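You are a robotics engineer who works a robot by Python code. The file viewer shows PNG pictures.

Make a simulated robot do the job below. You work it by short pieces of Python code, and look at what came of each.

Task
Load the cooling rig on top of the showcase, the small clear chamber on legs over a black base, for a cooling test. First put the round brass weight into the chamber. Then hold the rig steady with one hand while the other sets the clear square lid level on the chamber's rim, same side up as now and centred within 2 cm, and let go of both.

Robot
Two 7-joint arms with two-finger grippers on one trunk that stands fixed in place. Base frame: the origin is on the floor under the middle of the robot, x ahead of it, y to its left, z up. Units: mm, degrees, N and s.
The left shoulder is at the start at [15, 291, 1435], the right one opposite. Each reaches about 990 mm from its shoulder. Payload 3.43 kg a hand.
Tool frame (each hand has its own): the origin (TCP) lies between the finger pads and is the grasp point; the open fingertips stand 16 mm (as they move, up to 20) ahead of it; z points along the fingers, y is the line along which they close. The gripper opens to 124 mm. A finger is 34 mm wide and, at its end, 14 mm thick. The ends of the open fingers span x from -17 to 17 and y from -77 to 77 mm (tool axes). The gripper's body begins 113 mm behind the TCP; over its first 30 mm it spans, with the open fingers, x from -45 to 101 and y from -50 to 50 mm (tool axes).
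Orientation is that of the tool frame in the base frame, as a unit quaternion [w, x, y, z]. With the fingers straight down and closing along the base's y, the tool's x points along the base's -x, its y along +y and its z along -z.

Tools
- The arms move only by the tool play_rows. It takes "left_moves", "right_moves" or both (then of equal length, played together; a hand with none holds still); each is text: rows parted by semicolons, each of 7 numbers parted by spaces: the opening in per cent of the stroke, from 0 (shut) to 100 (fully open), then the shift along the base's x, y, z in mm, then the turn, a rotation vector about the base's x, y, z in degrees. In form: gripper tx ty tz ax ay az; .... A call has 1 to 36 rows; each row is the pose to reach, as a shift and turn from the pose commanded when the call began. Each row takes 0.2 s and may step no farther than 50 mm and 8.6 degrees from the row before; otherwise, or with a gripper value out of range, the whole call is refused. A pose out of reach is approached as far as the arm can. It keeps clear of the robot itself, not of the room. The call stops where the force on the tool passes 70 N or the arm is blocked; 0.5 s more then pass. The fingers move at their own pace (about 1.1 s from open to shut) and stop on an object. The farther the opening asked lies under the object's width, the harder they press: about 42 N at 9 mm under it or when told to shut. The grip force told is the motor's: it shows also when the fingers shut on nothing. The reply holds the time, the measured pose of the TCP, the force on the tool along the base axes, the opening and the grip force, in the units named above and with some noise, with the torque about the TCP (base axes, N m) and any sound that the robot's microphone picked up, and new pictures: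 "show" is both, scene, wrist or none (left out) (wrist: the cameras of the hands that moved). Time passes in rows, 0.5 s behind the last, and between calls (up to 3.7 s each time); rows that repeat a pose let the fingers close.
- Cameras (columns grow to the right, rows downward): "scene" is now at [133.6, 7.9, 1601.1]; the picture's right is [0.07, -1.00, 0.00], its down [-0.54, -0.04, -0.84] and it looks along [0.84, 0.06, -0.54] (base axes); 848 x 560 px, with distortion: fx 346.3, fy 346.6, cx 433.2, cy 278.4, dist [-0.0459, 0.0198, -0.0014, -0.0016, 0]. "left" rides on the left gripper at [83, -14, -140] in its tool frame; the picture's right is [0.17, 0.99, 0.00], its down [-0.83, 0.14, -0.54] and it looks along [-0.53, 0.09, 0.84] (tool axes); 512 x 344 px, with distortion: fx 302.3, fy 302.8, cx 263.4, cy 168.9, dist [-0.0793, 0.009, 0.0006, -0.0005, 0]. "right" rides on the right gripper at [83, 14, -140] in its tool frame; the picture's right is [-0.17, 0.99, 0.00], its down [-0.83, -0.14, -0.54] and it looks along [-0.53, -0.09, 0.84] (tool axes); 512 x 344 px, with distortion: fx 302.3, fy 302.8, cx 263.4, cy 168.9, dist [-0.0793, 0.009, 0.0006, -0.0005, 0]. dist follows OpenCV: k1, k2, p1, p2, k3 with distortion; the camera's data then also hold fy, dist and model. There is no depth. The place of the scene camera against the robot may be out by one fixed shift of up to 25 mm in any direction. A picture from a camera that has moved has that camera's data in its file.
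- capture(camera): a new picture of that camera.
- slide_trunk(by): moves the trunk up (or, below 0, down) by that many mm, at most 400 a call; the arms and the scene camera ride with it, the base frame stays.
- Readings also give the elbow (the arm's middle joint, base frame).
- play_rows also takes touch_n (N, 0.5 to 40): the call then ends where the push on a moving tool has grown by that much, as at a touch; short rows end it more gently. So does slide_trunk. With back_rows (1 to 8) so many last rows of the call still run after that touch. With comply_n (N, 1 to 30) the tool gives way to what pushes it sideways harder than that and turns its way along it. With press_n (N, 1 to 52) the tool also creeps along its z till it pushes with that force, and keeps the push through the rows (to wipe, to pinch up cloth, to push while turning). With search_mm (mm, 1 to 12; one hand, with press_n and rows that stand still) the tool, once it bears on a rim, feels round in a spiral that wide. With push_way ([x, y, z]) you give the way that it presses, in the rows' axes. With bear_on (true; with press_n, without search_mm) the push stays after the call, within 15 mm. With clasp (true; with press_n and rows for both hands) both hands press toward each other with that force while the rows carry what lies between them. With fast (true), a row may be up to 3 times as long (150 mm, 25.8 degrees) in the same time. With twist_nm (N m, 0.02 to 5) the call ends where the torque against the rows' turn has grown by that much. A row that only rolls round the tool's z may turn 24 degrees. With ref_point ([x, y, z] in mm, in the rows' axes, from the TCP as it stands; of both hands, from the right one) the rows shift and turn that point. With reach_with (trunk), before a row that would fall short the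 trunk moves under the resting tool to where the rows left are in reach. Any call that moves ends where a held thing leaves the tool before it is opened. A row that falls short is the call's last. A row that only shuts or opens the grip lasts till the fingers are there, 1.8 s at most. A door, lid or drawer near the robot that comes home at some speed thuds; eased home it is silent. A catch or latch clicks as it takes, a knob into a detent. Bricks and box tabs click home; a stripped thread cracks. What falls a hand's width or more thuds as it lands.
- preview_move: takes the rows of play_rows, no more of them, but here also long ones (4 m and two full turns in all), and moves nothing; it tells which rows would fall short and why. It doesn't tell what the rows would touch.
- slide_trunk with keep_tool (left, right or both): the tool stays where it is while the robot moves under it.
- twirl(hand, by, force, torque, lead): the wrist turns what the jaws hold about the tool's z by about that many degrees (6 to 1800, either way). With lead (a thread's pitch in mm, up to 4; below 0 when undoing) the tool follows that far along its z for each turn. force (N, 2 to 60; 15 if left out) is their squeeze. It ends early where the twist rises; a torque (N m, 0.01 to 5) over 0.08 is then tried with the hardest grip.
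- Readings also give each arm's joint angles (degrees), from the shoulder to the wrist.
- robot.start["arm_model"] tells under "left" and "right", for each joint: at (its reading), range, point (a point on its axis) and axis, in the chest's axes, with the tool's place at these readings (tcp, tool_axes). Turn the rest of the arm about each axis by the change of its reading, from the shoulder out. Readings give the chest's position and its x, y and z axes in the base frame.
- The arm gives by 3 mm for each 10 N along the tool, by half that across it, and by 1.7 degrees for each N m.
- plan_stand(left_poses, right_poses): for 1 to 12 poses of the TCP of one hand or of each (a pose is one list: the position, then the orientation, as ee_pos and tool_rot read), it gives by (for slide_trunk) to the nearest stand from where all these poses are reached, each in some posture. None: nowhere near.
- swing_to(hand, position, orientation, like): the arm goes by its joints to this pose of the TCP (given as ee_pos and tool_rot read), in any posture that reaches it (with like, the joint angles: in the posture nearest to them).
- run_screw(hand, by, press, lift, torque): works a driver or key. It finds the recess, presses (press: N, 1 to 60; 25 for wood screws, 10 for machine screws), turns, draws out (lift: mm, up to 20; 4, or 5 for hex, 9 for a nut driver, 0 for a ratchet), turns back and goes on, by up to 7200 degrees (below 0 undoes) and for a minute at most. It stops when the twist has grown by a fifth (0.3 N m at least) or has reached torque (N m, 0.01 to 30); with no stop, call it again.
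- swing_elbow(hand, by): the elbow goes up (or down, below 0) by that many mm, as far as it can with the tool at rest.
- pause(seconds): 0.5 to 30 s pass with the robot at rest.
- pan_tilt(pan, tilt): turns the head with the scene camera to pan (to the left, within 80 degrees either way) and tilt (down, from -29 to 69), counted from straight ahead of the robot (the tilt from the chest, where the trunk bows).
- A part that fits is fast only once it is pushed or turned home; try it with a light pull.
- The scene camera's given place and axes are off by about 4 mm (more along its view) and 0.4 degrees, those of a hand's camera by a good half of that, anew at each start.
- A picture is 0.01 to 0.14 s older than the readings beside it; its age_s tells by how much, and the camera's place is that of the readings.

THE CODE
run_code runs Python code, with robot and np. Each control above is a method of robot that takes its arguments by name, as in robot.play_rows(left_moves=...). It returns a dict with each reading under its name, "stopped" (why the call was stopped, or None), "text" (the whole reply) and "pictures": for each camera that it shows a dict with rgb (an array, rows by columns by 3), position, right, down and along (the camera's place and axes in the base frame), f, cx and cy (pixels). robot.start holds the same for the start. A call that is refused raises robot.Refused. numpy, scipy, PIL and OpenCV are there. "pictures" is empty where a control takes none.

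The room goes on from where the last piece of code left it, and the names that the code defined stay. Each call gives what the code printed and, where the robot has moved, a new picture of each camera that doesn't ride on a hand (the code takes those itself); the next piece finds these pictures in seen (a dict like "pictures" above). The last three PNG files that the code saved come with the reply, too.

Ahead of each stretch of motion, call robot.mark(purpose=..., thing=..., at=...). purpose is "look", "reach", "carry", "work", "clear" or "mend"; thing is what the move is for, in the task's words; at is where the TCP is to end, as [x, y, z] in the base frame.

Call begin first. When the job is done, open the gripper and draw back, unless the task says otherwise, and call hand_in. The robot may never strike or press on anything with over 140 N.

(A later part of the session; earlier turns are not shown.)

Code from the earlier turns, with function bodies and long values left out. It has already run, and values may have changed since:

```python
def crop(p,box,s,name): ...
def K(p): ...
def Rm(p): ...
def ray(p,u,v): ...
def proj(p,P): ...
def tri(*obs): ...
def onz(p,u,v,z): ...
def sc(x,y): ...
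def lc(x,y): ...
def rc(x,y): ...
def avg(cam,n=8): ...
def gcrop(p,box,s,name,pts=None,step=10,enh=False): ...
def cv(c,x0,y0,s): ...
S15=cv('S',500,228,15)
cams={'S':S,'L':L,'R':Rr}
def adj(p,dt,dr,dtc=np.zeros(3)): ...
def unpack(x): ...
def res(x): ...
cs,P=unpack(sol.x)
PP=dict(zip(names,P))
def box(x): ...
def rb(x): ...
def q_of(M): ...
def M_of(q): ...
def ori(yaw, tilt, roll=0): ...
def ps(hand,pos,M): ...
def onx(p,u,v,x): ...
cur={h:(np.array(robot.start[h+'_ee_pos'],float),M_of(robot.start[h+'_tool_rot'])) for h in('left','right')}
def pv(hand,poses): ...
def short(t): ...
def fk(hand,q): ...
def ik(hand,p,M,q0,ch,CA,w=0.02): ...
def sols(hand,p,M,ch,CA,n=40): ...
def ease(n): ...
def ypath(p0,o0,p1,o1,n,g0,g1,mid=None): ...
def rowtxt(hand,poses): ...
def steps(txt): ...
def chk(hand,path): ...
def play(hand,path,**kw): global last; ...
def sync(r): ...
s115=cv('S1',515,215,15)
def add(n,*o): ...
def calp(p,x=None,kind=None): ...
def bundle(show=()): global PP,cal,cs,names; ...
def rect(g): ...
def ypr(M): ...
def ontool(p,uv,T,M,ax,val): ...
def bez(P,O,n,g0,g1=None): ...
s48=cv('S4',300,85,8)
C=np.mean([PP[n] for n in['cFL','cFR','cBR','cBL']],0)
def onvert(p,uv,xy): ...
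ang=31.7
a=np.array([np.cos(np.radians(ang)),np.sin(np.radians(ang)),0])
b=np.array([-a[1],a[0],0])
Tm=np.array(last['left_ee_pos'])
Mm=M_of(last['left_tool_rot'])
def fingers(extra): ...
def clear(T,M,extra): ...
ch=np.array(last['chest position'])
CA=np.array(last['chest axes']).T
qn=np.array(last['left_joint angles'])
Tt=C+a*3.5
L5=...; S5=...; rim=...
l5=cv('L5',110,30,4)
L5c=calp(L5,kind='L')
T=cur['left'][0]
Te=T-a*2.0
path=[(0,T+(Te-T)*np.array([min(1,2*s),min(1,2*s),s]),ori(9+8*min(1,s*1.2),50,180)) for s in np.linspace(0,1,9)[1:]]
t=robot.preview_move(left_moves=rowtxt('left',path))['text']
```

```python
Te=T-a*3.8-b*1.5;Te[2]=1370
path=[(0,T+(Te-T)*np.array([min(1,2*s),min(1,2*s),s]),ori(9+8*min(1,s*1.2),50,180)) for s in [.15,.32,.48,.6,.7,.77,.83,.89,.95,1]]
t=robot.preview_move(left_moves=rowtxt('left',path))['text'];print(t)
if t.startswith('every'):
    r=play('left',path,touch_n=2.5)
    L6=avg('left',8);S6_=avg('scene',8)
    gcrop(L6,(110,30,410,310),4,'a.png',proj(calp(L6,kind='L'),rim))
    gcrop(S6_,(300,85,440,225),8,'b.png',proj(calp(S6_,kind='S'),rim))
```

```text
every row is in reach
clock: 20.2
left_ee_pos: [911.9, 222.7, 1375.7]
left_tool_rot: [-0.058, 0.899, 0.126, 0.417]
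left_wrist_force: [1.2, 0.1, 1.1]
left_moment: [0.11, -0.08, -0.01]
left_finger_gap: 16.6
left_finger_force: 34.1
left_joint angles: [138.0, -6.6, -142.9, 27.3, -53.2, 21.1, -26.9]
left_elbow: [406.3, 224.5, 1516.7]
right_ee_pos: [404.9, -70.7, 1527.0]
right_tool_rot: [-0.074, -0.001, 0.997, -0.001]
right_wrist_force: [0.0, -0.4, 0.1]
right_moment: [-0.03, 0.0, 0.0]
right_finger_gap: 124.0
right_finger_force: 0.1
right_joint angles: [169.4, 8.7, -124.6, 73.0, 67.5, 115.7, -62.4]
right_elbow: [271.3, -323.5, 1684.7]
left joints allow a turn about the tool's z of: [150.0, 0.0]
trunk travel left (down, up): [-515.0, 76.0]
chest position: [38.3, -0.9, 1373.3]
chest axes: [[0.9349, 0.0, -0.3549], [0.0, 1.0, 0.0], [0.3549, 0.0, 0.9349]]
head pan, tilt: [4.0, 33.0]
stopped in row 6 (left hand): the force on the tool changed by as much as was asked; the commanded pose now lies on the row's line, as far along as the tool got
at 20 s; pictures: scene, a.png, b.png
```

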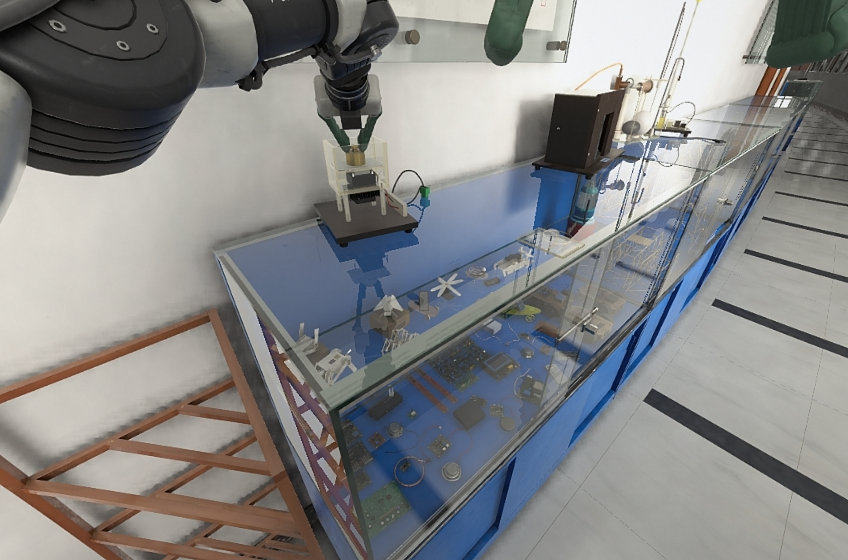

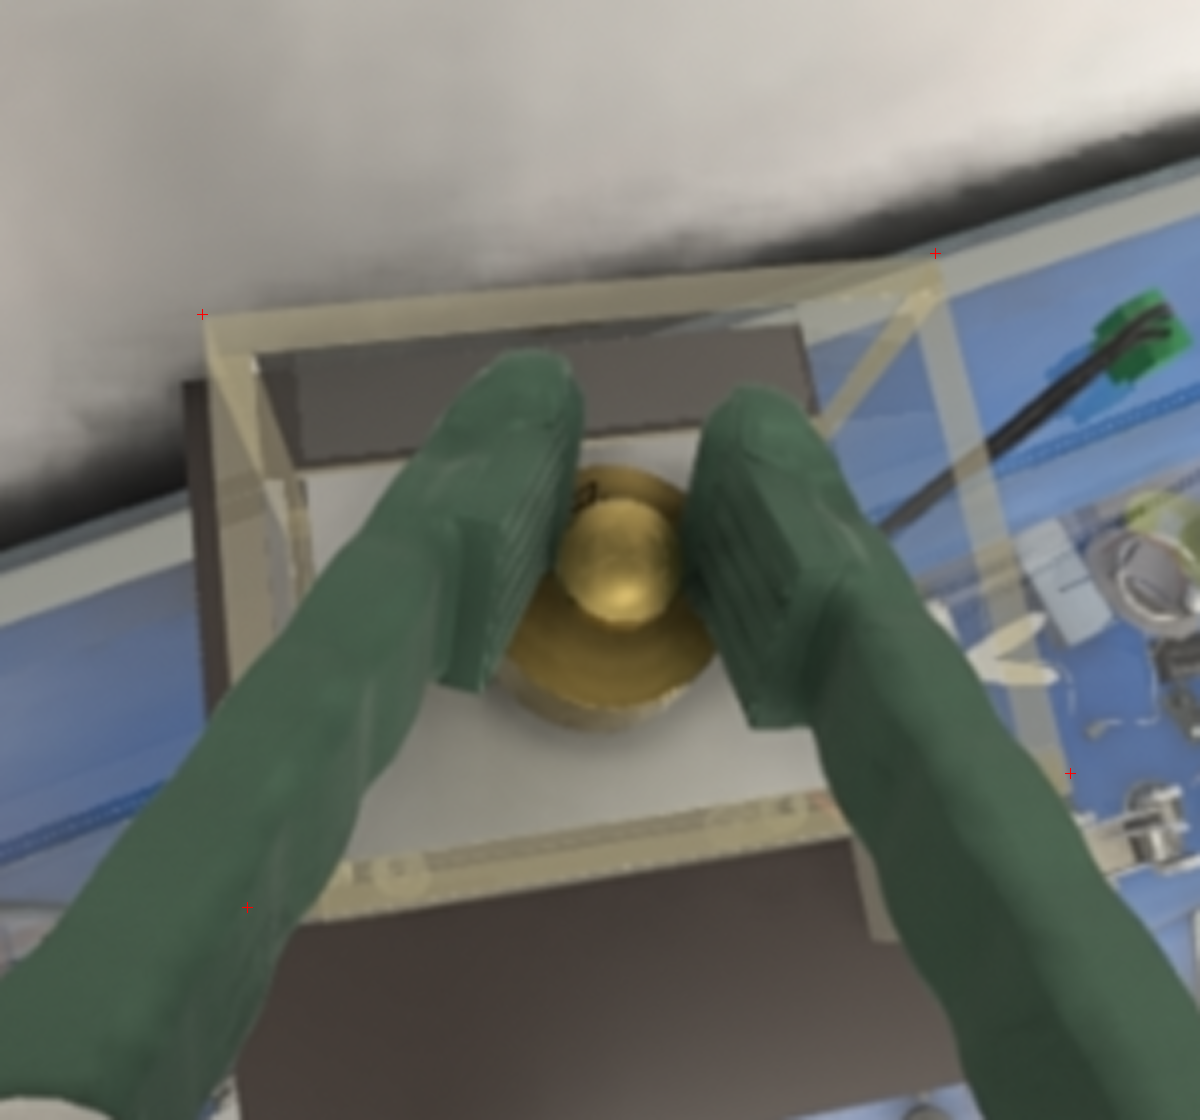

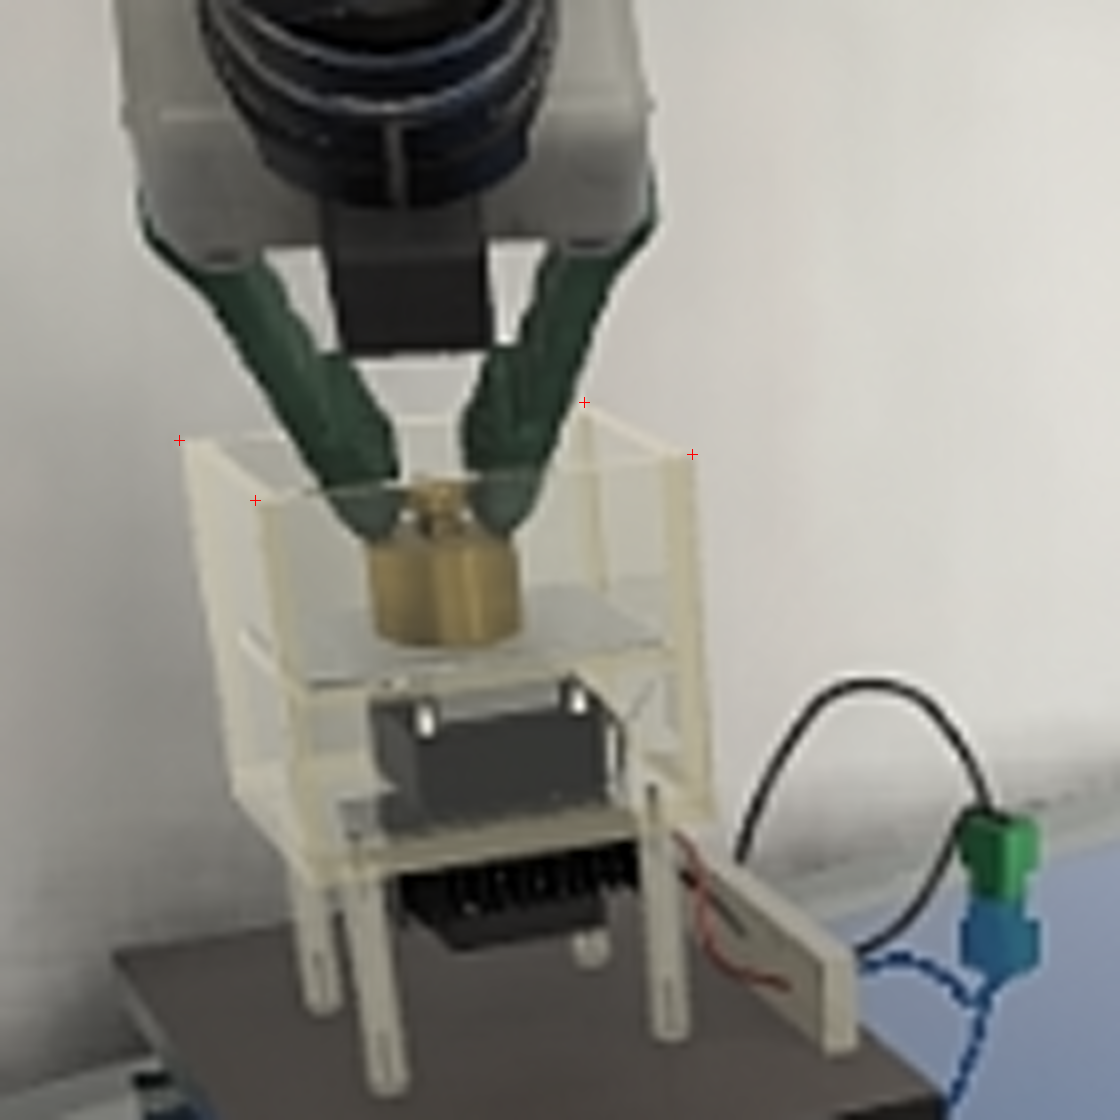

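```python
cams.update(L6=L6,S6=S6_);l6=cv('L6',110,30,4);s68=cv('S6',300,85,8)
S6c=calp(S6_,kind='S');L6c=calp(L6,kind='L')
print(tri((S6c,*s68(441,537)[1:]),(L6c,*l6(607,588)[1:])))
wc=tri((S6c,*s68(441,537)[1:]),(L6c,*l6(607,588)[1:]))[0]
dv=wc-S6c['position'];dv[2]=0;dv/=np.linalg.norm(dv)
print('bottom',onvert(S6c,s68(448,646)[1:],wc-dv*19.2))
print('floor',tri((S6c,*s68(308,684)[1:]),(L5c,*l5(400,918)[1:])),tri((S6c,*s68(245,624)[1:]),(L6c,*l6(300,470)[1:])))
print(clear(np.array(last['left_ee_pos']),M_of(last['left_tool_rot']),0))
S6_=avg('scene',24);gcrop(S6_,(320,125,390,180),16,'a.png',enh=True)
```

```text
(array([ 909.1,  223.5, 1354.8]), [0.3, 0.3])
bottom [ 890.4  219.  1332.9]
floor (array([ 856.4,  243.3, 1332.3]), [0.8, 0.8]) (array([ 913.5,  278.8, 1331.5]), [0.4, 0.4])
[ 1.2  6.  17.9 11.1]
at 20 s; pictures: a.png
```

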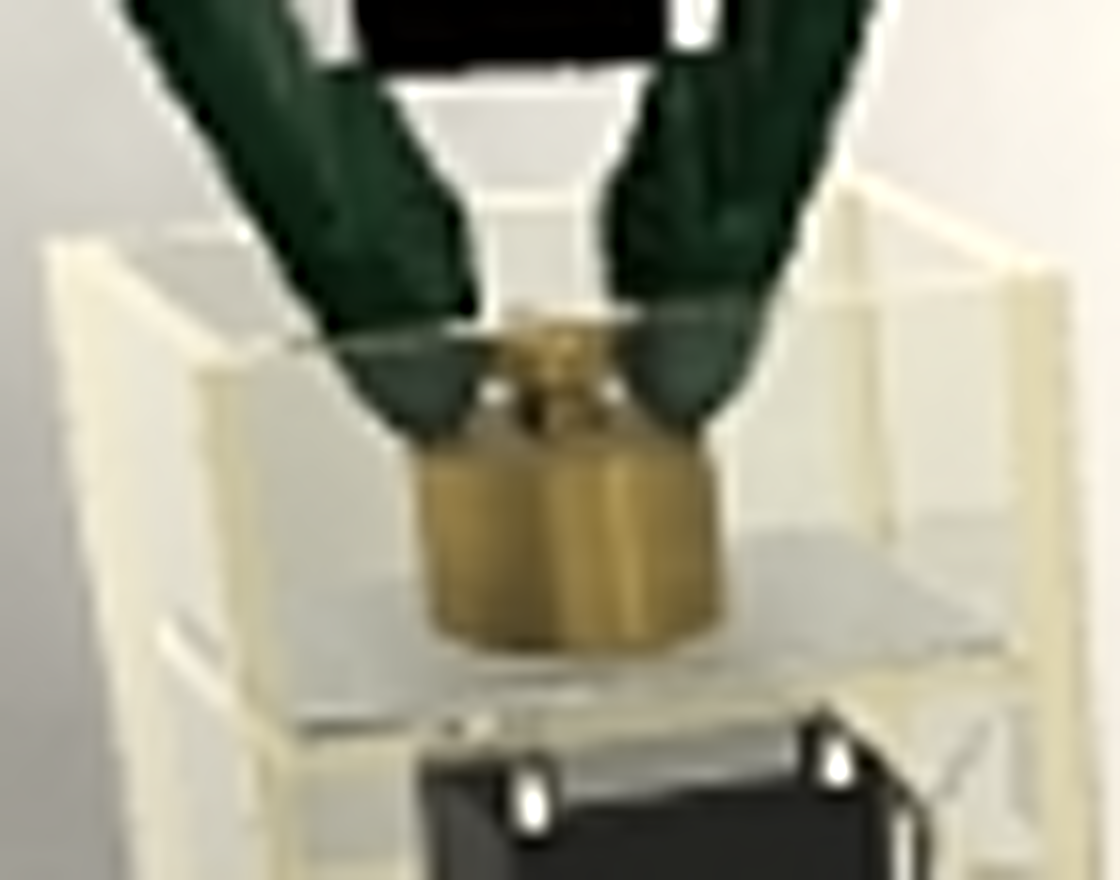

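```python
T=cur['left'][0];o0=ypr(cur['left'][1]);print(o0)
LC=np.array([836.7,-171.8,1209]);lh=-44.7
out=[(20,T,ori(*o0)),(20,T+[0,0,8],ori(14,50,180)),(20,T+[-1,0,20],ori(9,50,180)),(20,T+[-8,0,38],ori(3,51,180)),(20,T+[-25,-5,55],ori(-3,53,180))]
chk('left',out)
for tl in(55,58,62,66,70):
    p2=out+[(100,[820,100,1420],ori(-20,tl,180)),(100,[790,-125,1280],ori(lh,tl,180)),(100,[832,-167,1222],ori(lh,tl,180))]
    print('tilt',tl);chk('left',p2)
    p3=p2+[(100,[825,-160,1270],ori(lh,tl,180)),(100,[780,60,1400],ori(-15,tl,180)),(100,[800,200,1440],ori(10,tl,180)),(100,[850,200,1430],ori(31.7,tl,180)),(100,[905,219,1420],ori(31.7,tl,180)),(100,[905,219,1395],ori(31.7,tl,180))]
    chk('left',p3)
```

```text
[ 15.89675698  49.76194354 179.94003442]
5 (np.float64(24.6), np.float64(6.3)) every row is in reach
tilt 55
8 (np.float64(266.7), np.float64(24.7)) every row is in reach
14 (np.float64(266.7), np.float64(29.7)) every row is in reach
tilt 58
8 (np.float64(266.7), np.float64(24.7)) every row is in reach
14 (np.float64(266.7), np.float64(29.7)) every row is in reach
tilt 62
8 (np.float64(266.7), np.float64(24.8)) every row is in reach
14 (np.float64(266.7), np.float64(29.8)) every row is in reach
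tilt 66
8 (np.float64(266.7), np.float64(24.8)) every row is in reach
14 (np.float64(266.7), np.float64(29.8)) every row is in reach
tilt 70
8 (np.float64(266.7), np.float64(24.8)) every row is in reach
14 (np.float64(266.7), np.float64(29.9)) every row is in reach
at 20 s; pictures: scene
```

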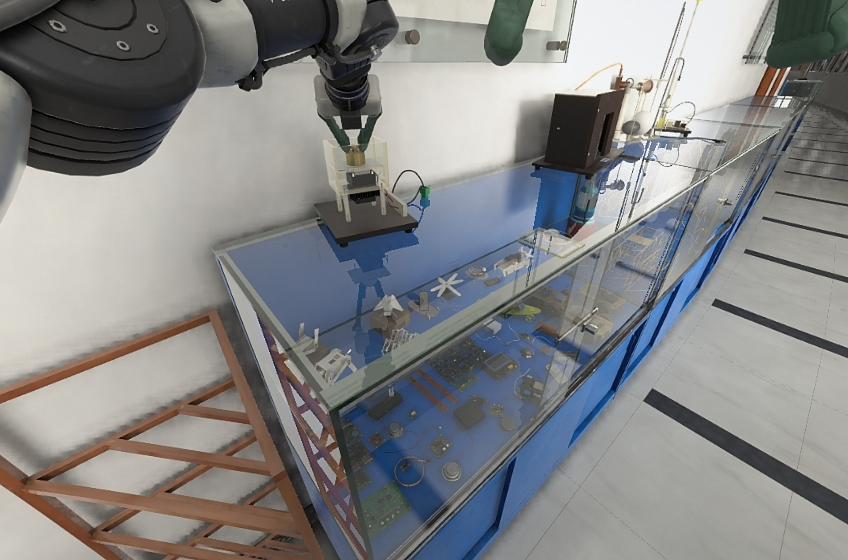

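```python
from scipy.interpolate import PchipInterpolator
def spline(keys,ns):
    # keys: (g,pos,ypr); ns: rows between keys
    tt=np.r_[0,np.cumsum(ns)];A=np.array([[k[0],*k[1],*k[2]] for k in keys],float)
    f=PchipInterpolator(tt,A,axis=0)
    return [(float(np.clip(v[0],0,100)),v[1:4],ori(*v[4:7])) for v in f(np.arange(1,tt[-1]+1))]
hl=np.array([np.cos(np.radians(lh)),np.sin(np.radians(lh)),0])
pre=LC-hl*30+[0,0,55]
p_out=[(20,T,ori(*o0))]*2+[(20,T+[0,0,6],ori(15,50,180)),(20,T+[-1,0,18],ori(10,50,180)),(20,T+[-6,0,36],ori(4,51,180)),(20,T+[-22,-5,54],ori(-2,53,180))]
k0=(20,T+[-22,-5,54],(-2,53,180))
p_go=spline([k0,(30,[835,160,1440],(-14,57,180)),(75,[790,-40,1360],(-36,60,180)),(100,pre+[-8,10,16],(lh+1,60,180)),(100,pre,(lh,60,180))],[3,6,5,2])
chk('left',p_out+p_go)
t=robot.preview_move(left_moves=rowtxt('left',p_out+p_go))['text']
if t.startswith('every') and steps(rowtxt('left',p_out+p_go))[0]<50:
    robot.mark(purpose='clear',thing='round brass weight',at=k0[1].tolist())
    r=play('left',p_out)
    if r['stopped'] is None and abs(r['left_wrist_force'][2])<1.7 and np.linalg.norm(np.array(r['left_ee_pos'])-k0[1])<6:
        robot.mark(purpose='reach',thing='clear square lid',at=[834,-169,1222])
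        r=play('left',p_go)
    L7_=avg('left',24);S7=avg('scene',12)
    lidp=np.array([PP[n] for n in['lidN','lidR','lidF','lidL']])
    gcrop(L7_,(120,30,420,270),4,'a.png',proj(calp(L7_,kind='L'),lidp))
    gcrop(S7,(300,105,440,245),6,'b.png',proj(calp(S7,kind='S'),rim))
```

```text
22 (np.float64(41.9), np.float64(6.3)) every row is in reach
clock: 22.4
left_ee_pos: [889.2, 217.0, 1428.8]
left_tool_rot: [0.005, 0.893, -0.012, 0.45]
left_wrist_force: [0.9, 0.0, -0.1]
left_moment: [0.03, 0.0, 0.0]
left_finger_gap: 24.5
left_finger_force: 0.0
left_joint angles: [146.5, 11.0, -123.7, 51.5, -49.1, 7.9, -42.2]
left_elbow: [377.3, 339.2, 1574.8]
right_ee_pos: [404.4, -71.0, 1526.9]
right_tool_rot: [-0.074, 0.0, 0.997, -0.001]
right_wrist_force: [0.0, 0.6, -0.1]
right_moment: [0.0, 0.01, 0.01]
right_finger_gap: 124.0
right_finger_force: 0.0
right_joint angles: [169.6, 8.7, -124.5, 73.0, 67.2, 115.7, -62.6]
right_elbow: [271.6, -323.2, 1682.2]
left joints allow a turn about the tool's z of: [140.0, -360.0]
trunk travel left (down, up): [-515.0, 76.0]
chest position: [37.6, -0.9, 1371.8]
chest axes: [[0.9342, 0.0002, -0.3567], [-0.0001, 1.0, 0.0004], [0.3567, -0.0004, 0.9342]]
head pan, tilt: [4.0, 33.0]
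clock: 26.1
left_ee_pos: [814.1, -151.7, 1262.9]
left_tool_rot: [0.188, 0.803, -0.323, 0.464]
left_wrist_force: [0.8, 0.5, 0.6]
left_moment: [0.01, -0.01, -0.03]
left_finger_gap: 122.3
left_finger_force: 0.0
left_joint angles: [128.4, -2.3, -116.6, 58.7, -19.3, 1.7, -56.8]
left_elbow: [427.8, 248.3, 1468.9]
right_ee_pos: [404.2, -70.4, 1526.7]
right_tool_rot: [-0.073, 0.0, 0.997, -0.001]
right_wrist_force: [-0.7, 0.3, -0.1]
right_moment: [-0.01, 0.01, 0.0]
right_finger_gap: 124.0
right_finger_force: 0.1
right_joint angles: [169.4, 8.7, -124.7, 73.0, 67.6, 115.7, -62.4]
right_elbow: [273.8, -321.0, 1686.4]
left joints allow a turn about the tool's z of: [0.0, -320.0]
trunk travel left (down, up): [-515.0, 76.0]
chest position: [37.3, -0.2, 1374.0]
chest axes: [[0.9351, 0.0, -0.3543], [0.0, 1.0, 0.0], [0.3543, 0.0, 0.9351]]
head pan, tilt: [4.0, 33.0]
at 26 s; pictures: scene, a.png, b.png
```

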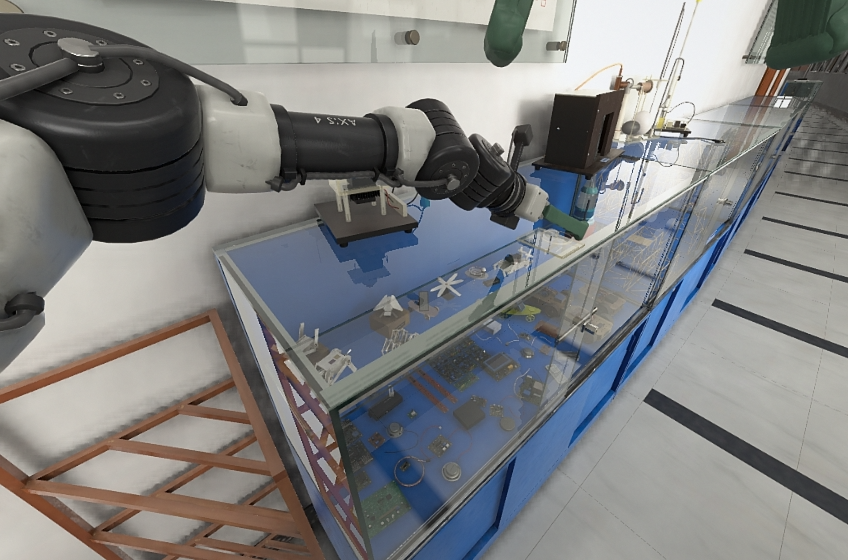

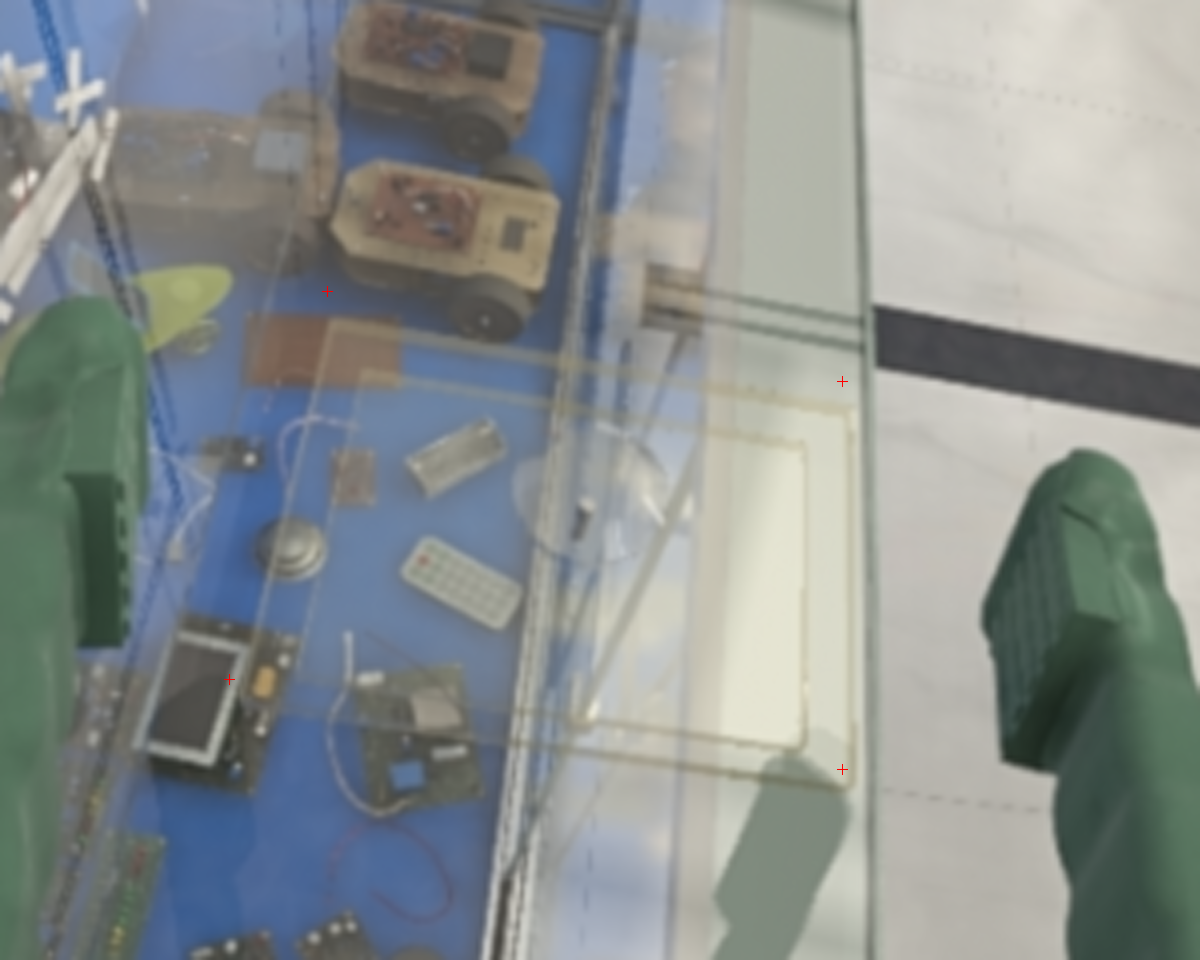

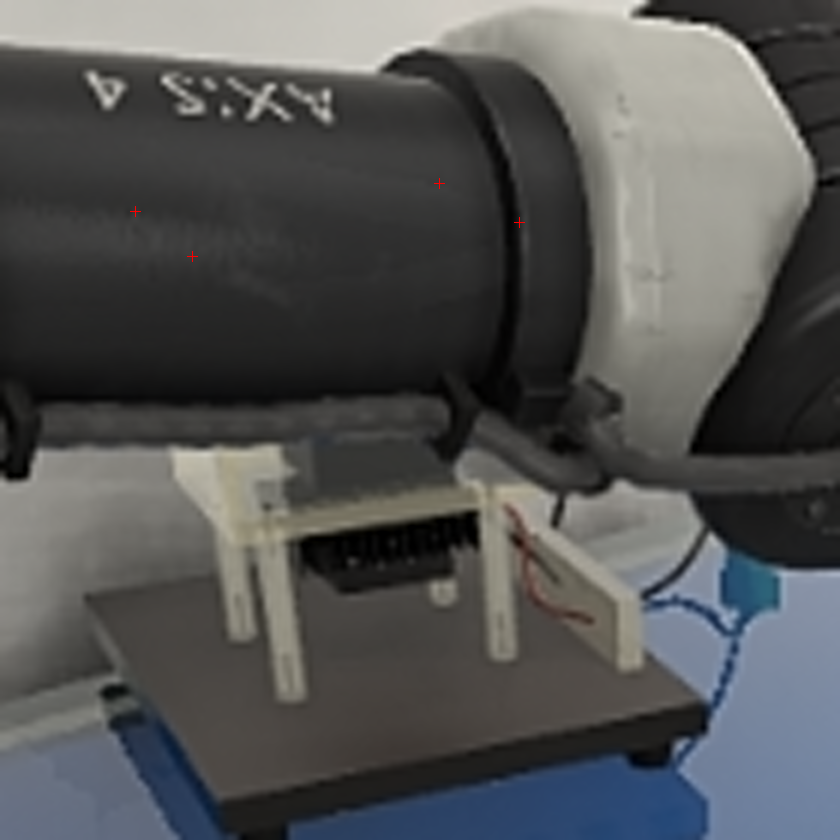

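```python
S7=avg('scene',32);R7=avg('right',32);L7_=avg('left',32)
cams.update(L7=L7_,S7=S7,R7=R7)
gcrop(L7_,(225,115,320,205),12,'a.png',enh=True)
gcrop(S7,(515,210,595,270),15,'b.png',proj(calp(S7,kind='S'),lidp),enh=True)
gcrop(L7_,(165,95,350,240),7,'c.png',enh=True)
```

```text
at 26 s; pictures: a.png, b.png, c.png
```

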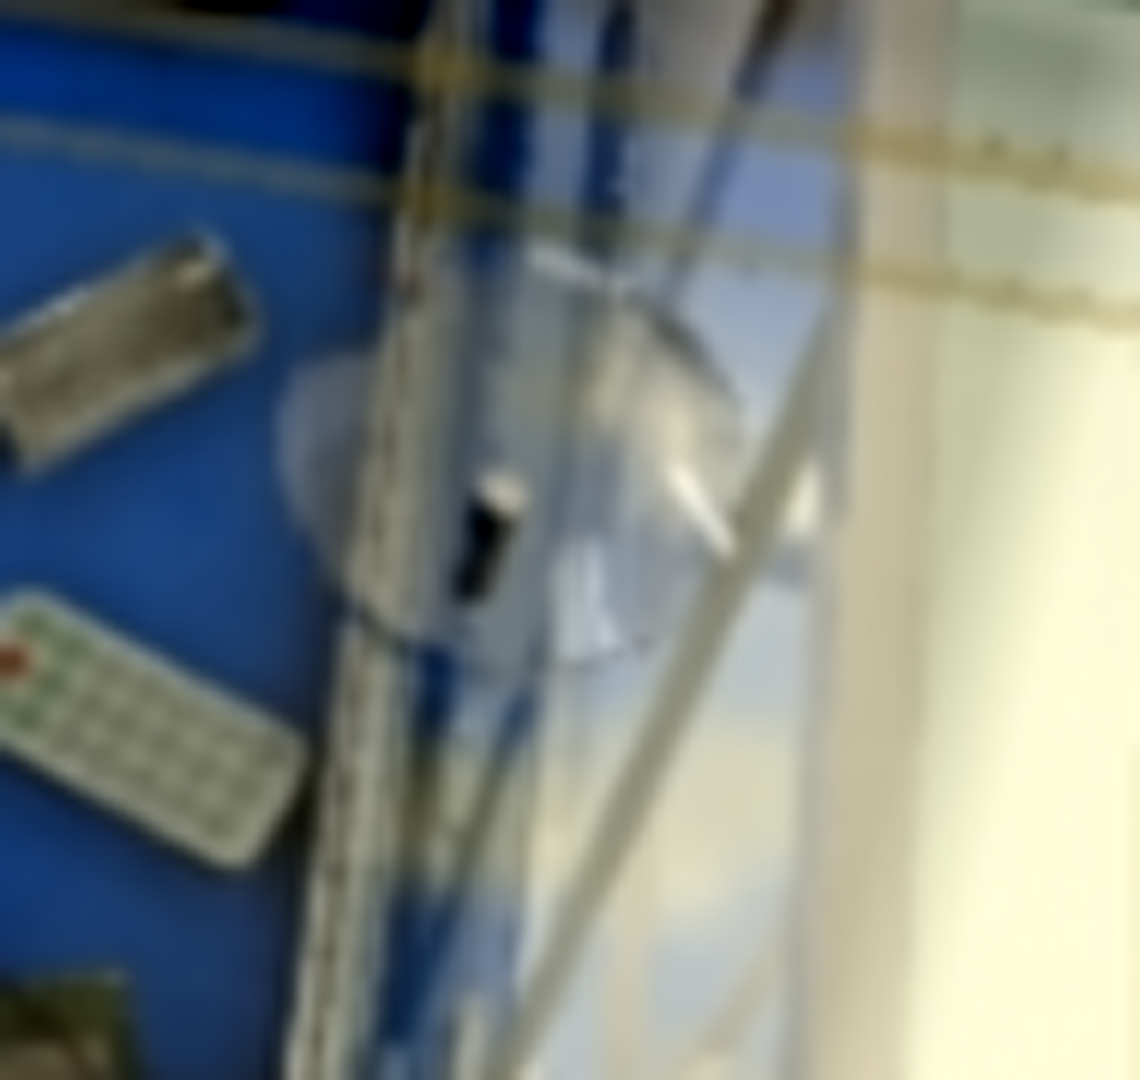

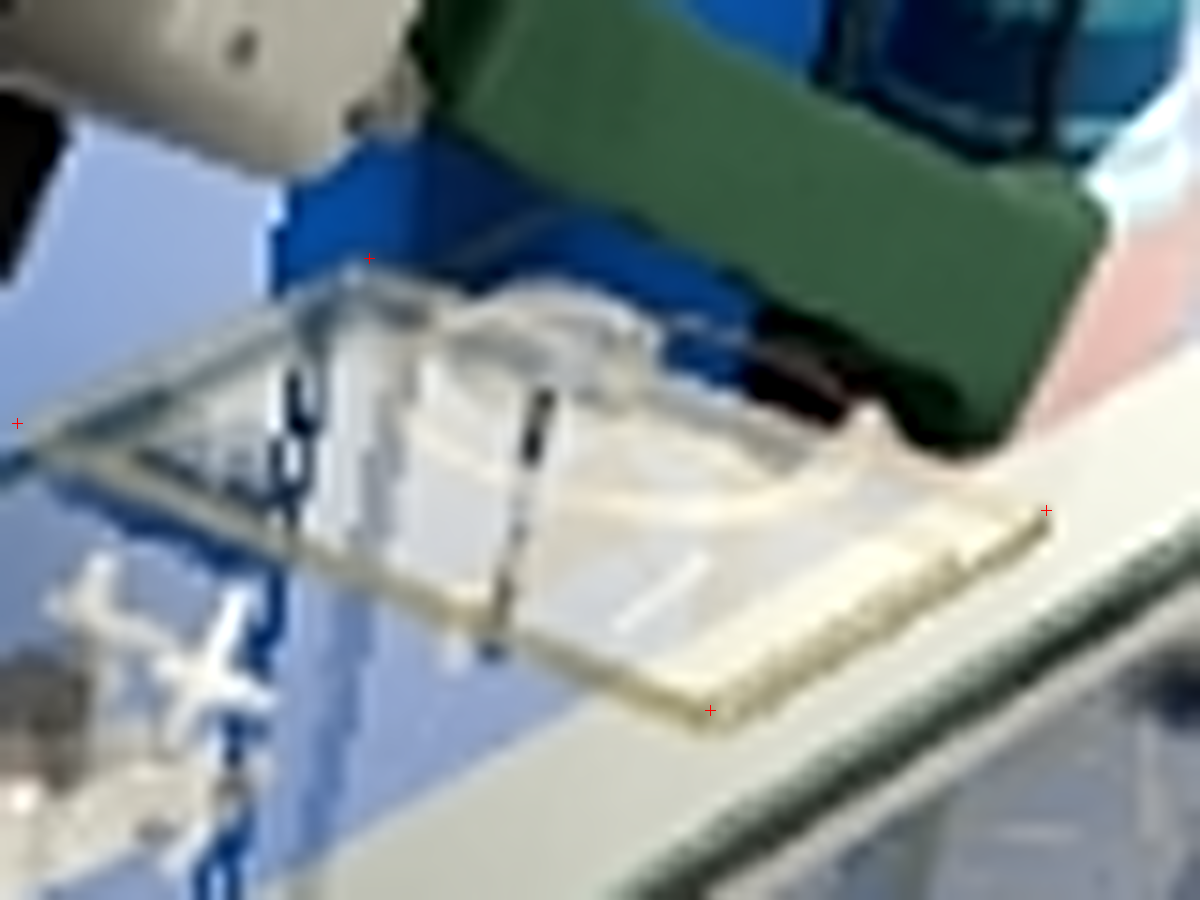

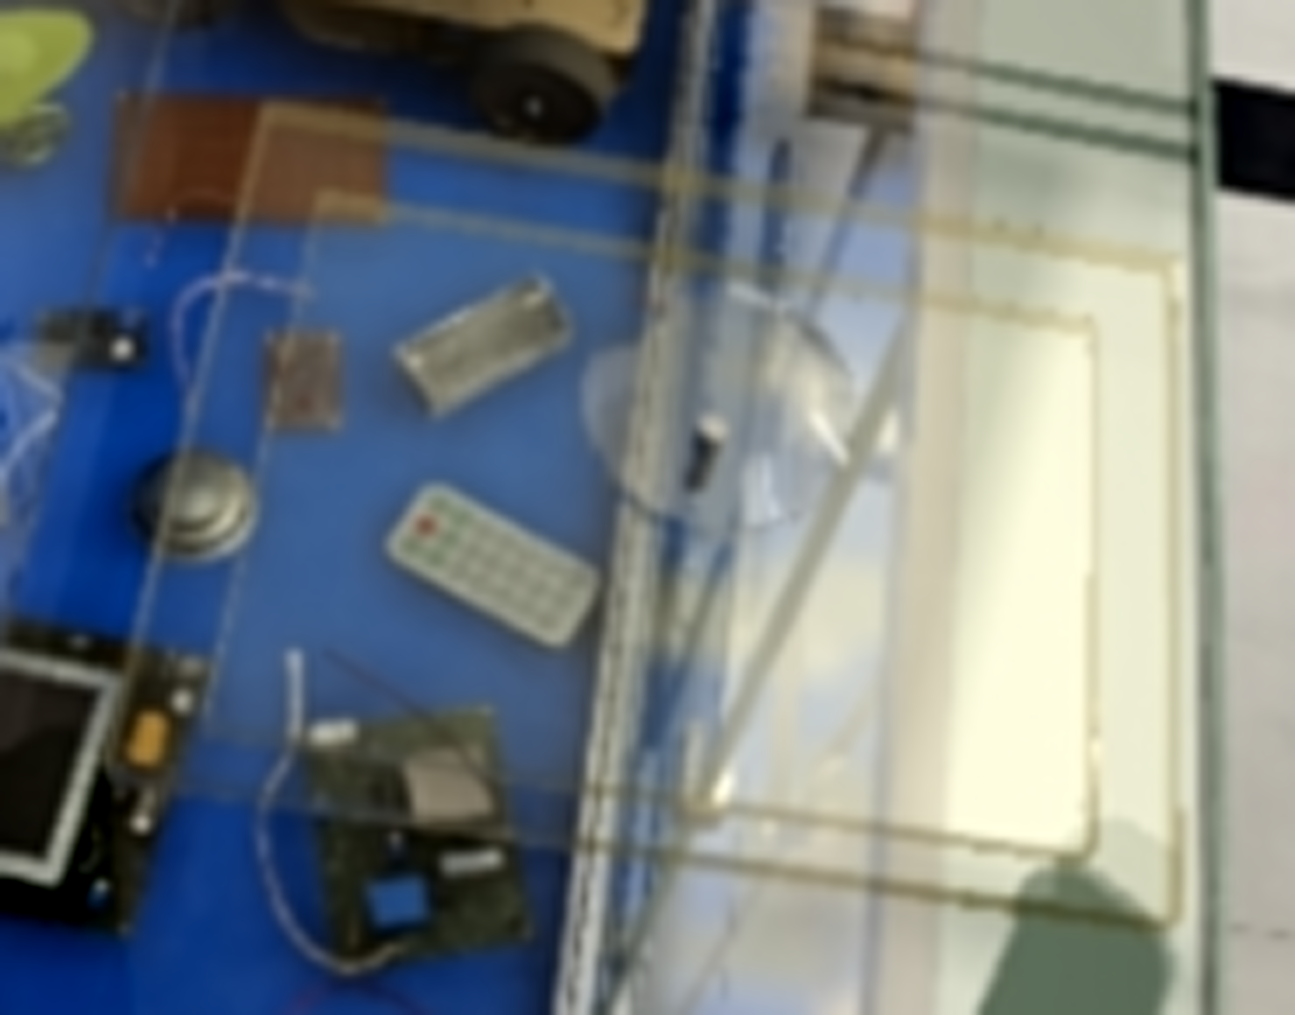

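```python
l7a=cv('L7',225,115,12);s7=cv('S7',515,210,15);l7c=cv('L7',165,95,7)
add('lidF',l7c(265,106),s7(362,266));add('lidR',l7c(1177,258),s7(1050,515));add('lidN',l7c(1180,922),s7(710,712));add('lidL',l7c(112,778),s7(15,440))
add('scr',l7a(503,490),s7(543,395),s115(533,333),S15(587,380))
add('scrb',l7a(467,595),s7(530,460))
add('cBL',l5(222,443),l6(203,319));add('cBR',l5(873,305),l6(939,257));add('cFL',l5(343,990))
bundle(['lidN','lidR','lidF','lidL','scr','scrb','cnear','cfar','wtop1','bFL'])
rect(['cFL','cFR','cBR','cBL']);rect(['lidN','lidR','lidF','lidL'])
LC=np.mean([PP[n] for n in['lidN','lidR','lidF','lidL']],0)
print('knob',tri((cs['L7'],*l7a(560,430)[1:]),(cs['S7'],*s7(557,322)[1:])))
print([onvert(cs['S7'],s7(*q)[1:],LC) for q in[(455,320),(660,335),(557,283),(557,325)]])
for z in(1225,1230,1235):
    print(z,[round(np.linalg.norm((onz(cs['L7'],*l7a(*q)[1:],z)-PP['scr'])[:2]),1) for q in[(540,243),(680,325),(748,430),(735,555),(450,255),(580,665)]])
st=[onz(cs['L7'],*l7c(*q)[1:],LC[2]-4) for q in[(320,194),(1097,315),(1095,855),(205,738)]];print(st,np.linalg.norm(st[0]-st[1]),np.linalg.norm(st[1]-st[2]))
print('edge',onz(cs['L7'],*l7c(1212,900)[1:],1199),onz(cs['L7'],*l7c(1205,200)[1:],1199))
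th=np.radians(np.arange(0,360,30))
ring=lambda c,r,z:np.c_[c[0]+r*np.cos(th),c[1]+r*np.sin(th),0*th+z]
rg=np.vstack([ring(PP['scr'],13.5,1228),[LC]])
gcrop(L7_,(225,115,320,205),12,'a.png',proj(cs['L7'],rg),enh=True)
gcrop(S7,(535,220,575,255),28,'b.png',proj(cs['S7'],rg),enh=True)
gcrop(R7,(205,245,305,325),12,'c.png',proj(cs['R7'],rg),enh=True)
```

```text
[  8.7   11.65 -14.96  -0.16   0.08   0.88  -0.36  -0.28  -0.08  -2.13   0.2    1.35   0.14   0.06   0.08   3.99  -2.36   2.58   0.09   0.02   0.15] 92.4197271336388
star [1060.4   36.9  948.1] [6.  1.1 5.3] 1.1
bFL [ 779.8  240.7 1226.6] [0.8 0.5 1.5] 1.0
cfar [ 779.1  497.  1198.8] [2.8 2.1 2.6] 0.1
cnear [ 429.6  146.1 1198.9] [1.2 1.1 2.6] 0.9
lidN [ 766.7 -178.8 1209.8] [0.7 0.8 1.3] 0.8
lidR [ 822.8 -234.7 1210. ] [0.9 1.  1.3] 1.0
wtop1 [ 597.   231.7 1222.2] [0.9 0.4 1.8] 0.4
lidL [ 839.4 -104.8 1209.3] [0.8 0.7 1.4] 0.8
lidF [ 896.  -160.4 1209.6] [1.  0.8 1.4] 0.6
cBL [ 914.5  288.3 1376.5] [0.7 0.5 1.3] 1.7
cBR [ 970.   197.8 1376.6] [1.  0.5 1.4] 1.6
cFL [ 846.2  246.4 1376.8] [0.8 0.6 1.3] 4.3
scr [ 832.2 -170.4 1220.8] [0.9 0.8 1.5] 0.4
scrb [ 831.3 -169.  1210.7] [0.9 1.  1.7] 0.6
[ 908.1  222.1 1376.7] 106.0 80.2 31.5
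[ 831.2 -169.6 1209.7] 79.2 103.8 45.5
knob (array([ 829.6, -169.9, 1231.6]), [0.3, 0.3])
[array([ 834.5, -157.9, 1229.1]), array([ 827.1, -182.3, 1231.3]), array([ 831.4, -169.1, 1236.2]), array([ 831.1, -170.1, 1230.4])]
1225 [np.float64(14.6), np.float64(13.7), np.float64(14.0), np.float64(13.7), np.float64(13.6), np.float64(13.6)]
1230 [np.float64(11.1), np.float64(10.8), np.float64(12.5), np.float64(14.2), np.float64(10.8), np.float64(15.9)]
1235 [np.float64(7.8), np.float64(8.3), np.float64(11.7), np.float64(15.1), np.float64(8.3), np.float64(18.3)]
[array([ 885.2, -159.9, 1205.7]), array([ 823.4, -223.9, 1205.7]), array([ 777.2, -178.6, 1205.7]), array([ 838.9, -114.7, 1205.7])] 88.96763456448647 64.70340021977202
edge [ 766.3 -188.7 1199. ] [ 829.6 -252.4 1199. ]
at 26 s; pictures: a.png, b.png, c.png
```

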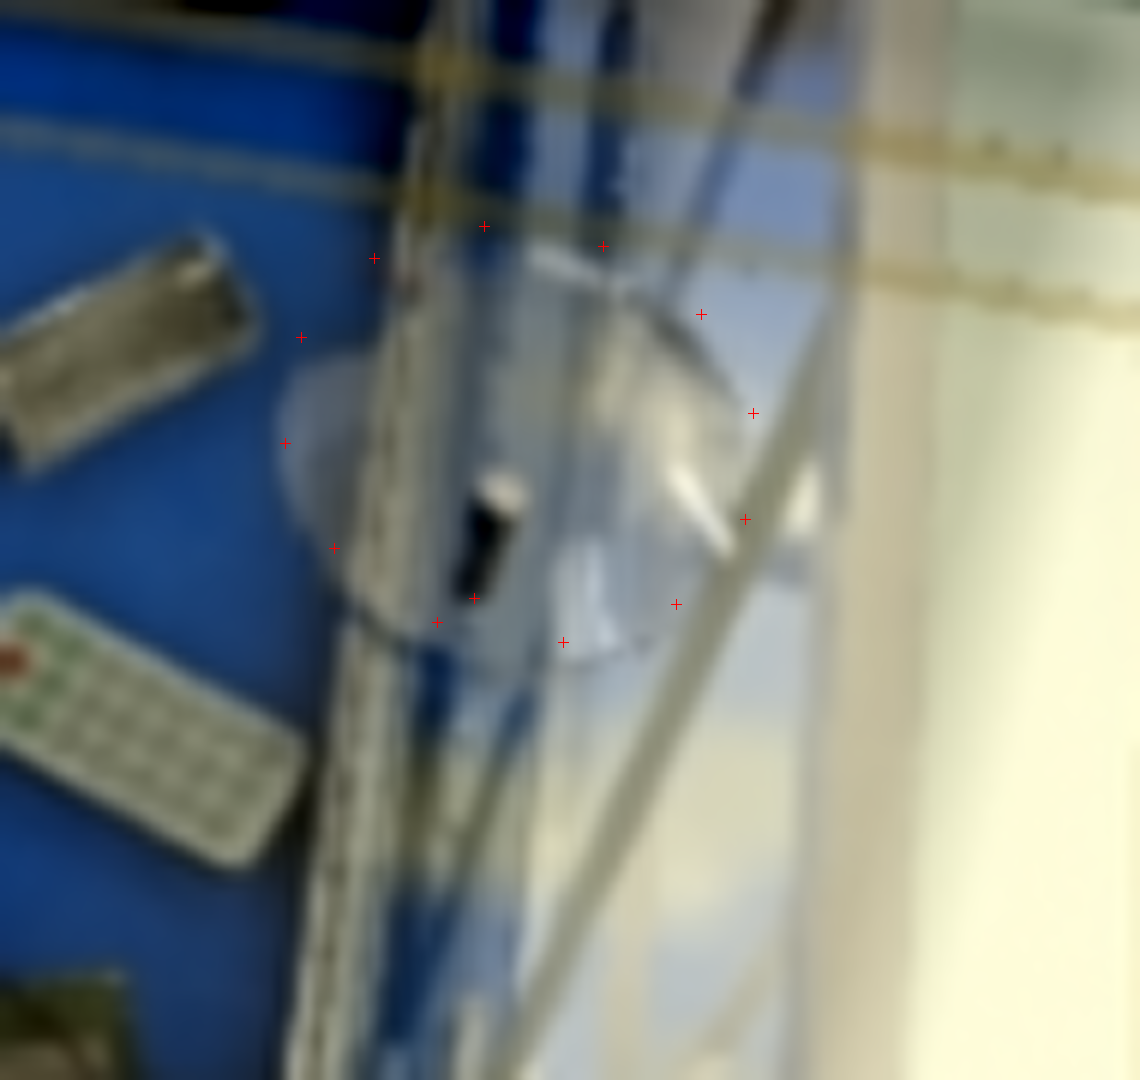

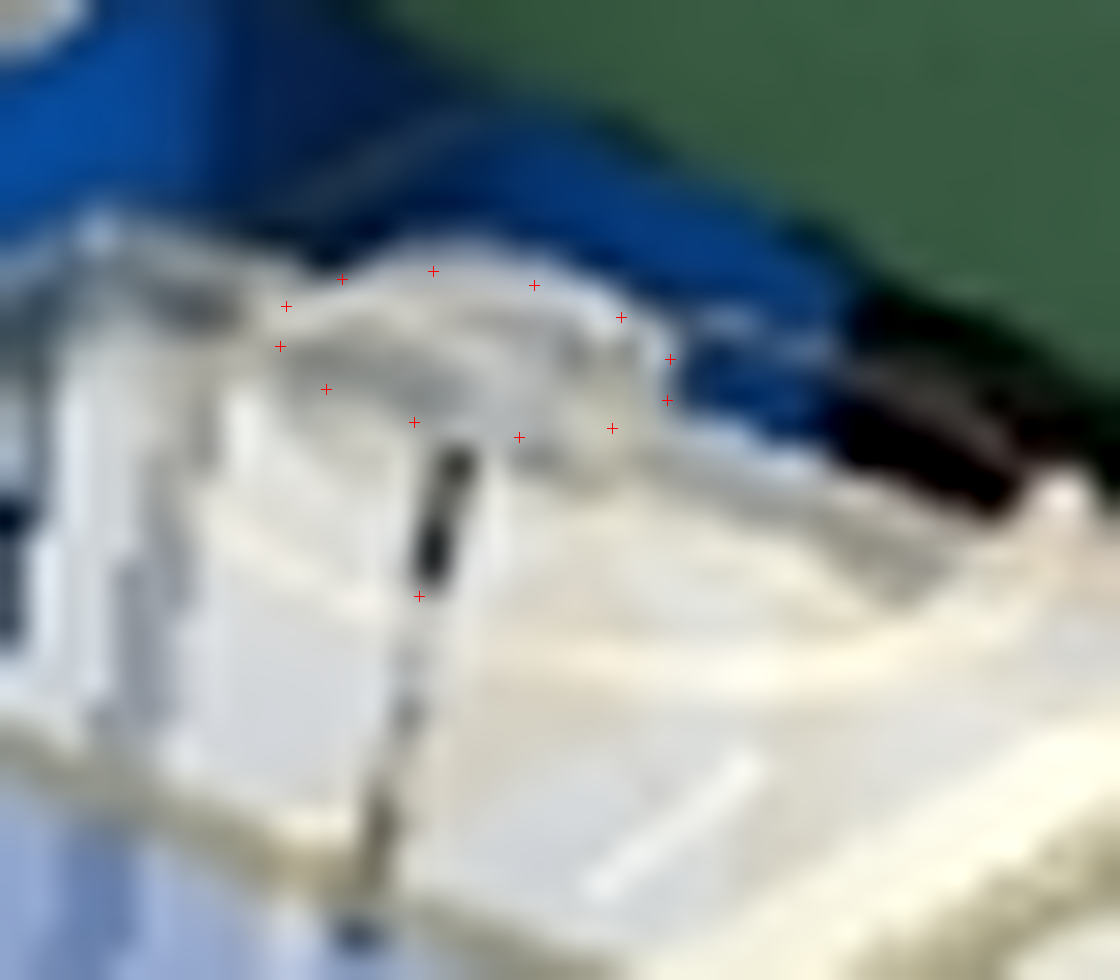

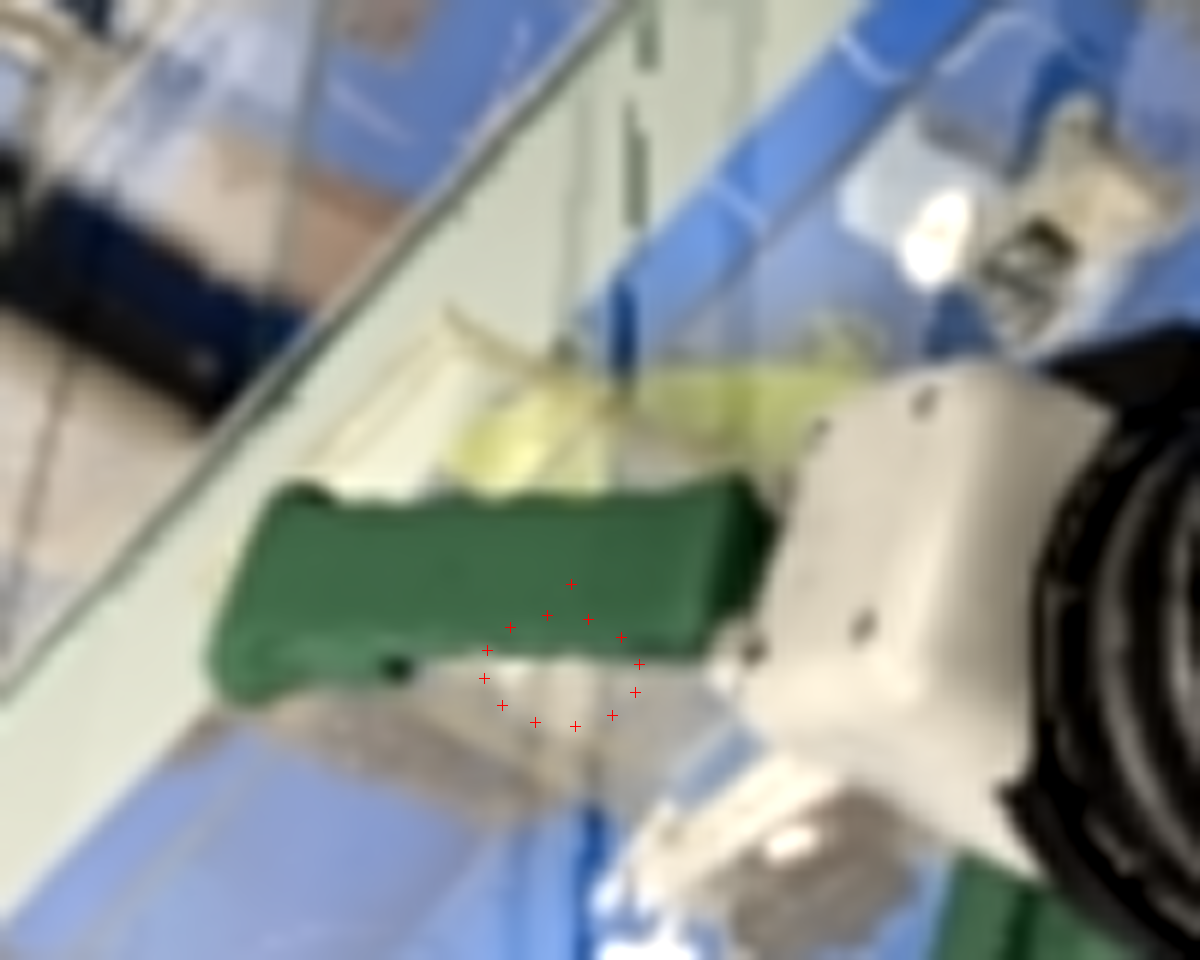

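```python
GL=np.array([831.8,-169.6,1235.3]);hp=-52
path=bez([cur['left'][0],GL+[-3,4,14],GL],[(lh,60,180),(hp,60,180)],6,85,42)
path=[(max(42,90-16*i),p,M) for i,(g,p,M) in enumerate(path)]
t=robot.preview_move(left_moves=rowtxt('left',path))['text'];print(t)
if t.startswith('every'):
    robot.mark(purpose='reach',thing='clear square lid',at=GL.tolist())
    r=play('left',path)
    L8=avg('left',24);S8_=avg('scene',12)
    rg=np.vstack([ring(PP['scr'],13.5,1226),[cur['left'][0]]]);lidp=np.array([PP[n] for n in['lidN','lidR','lidF','lidL']])
    gcrop(L8,(150,80,370,270),5.5,'a.png',proj(calp(L8,kind='L'),np.vstack([rg,lidp])))
    gcrop(S8_,(505,205,595,275),12,'b.png',proj(calp(S8_,kind='S'),lidp))
```

```text
every row is in reach
clock: 27.9
left_ee_pos: [831.1, -169.7, 1234.2]
left_tool_rot: [0.218, 0.78, -0.377, 0.45]
left_wrist_force: [-0.1, -0.2, 0.4]
left_moment: [0.0, 0.02, 0.02]
left_finger_gap: 52.3
left_finger_force: 0.1
left_joint angles: [120.2, -6.0, -110.5, 43.8, -19.5, 12.4, -71.6]
left_elbow: [434.4, 220.2, 1417.4]
right_ee_pos: [404.1, -70.6, 1526.7]
right_tool_rot: [-0.073, 0.0, 0.997, -0.001]
right_wrist_force: [0.6, 0.1, -0.2]
right_moment: [-0.02, 0.0, 0.01]
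right_finger_gap: 124.0
right_finger_force: 0.1
right_joint angles: [169.5, 8.8, -124.5, 73.0, 67.4, 115.7, -62.4]
right_elbow: [270.3, -323.0, 1683.2]
left joints allow a turn about the tool's z of: [0.0, -290.0]
trunk travel left (down, up): [-515.0, 76.0]
chest position: [37.7, -0.2, 1373.6]
chest axes: [[0.9347, 0.0, -0.3556], [0.0, 1.0, 0.0001], [0.3556, -0.0001, 0.9347]]
head pan, tilt: [4.0, 33.0]
at 28 s; pictures: scene, a.png, b.png
```

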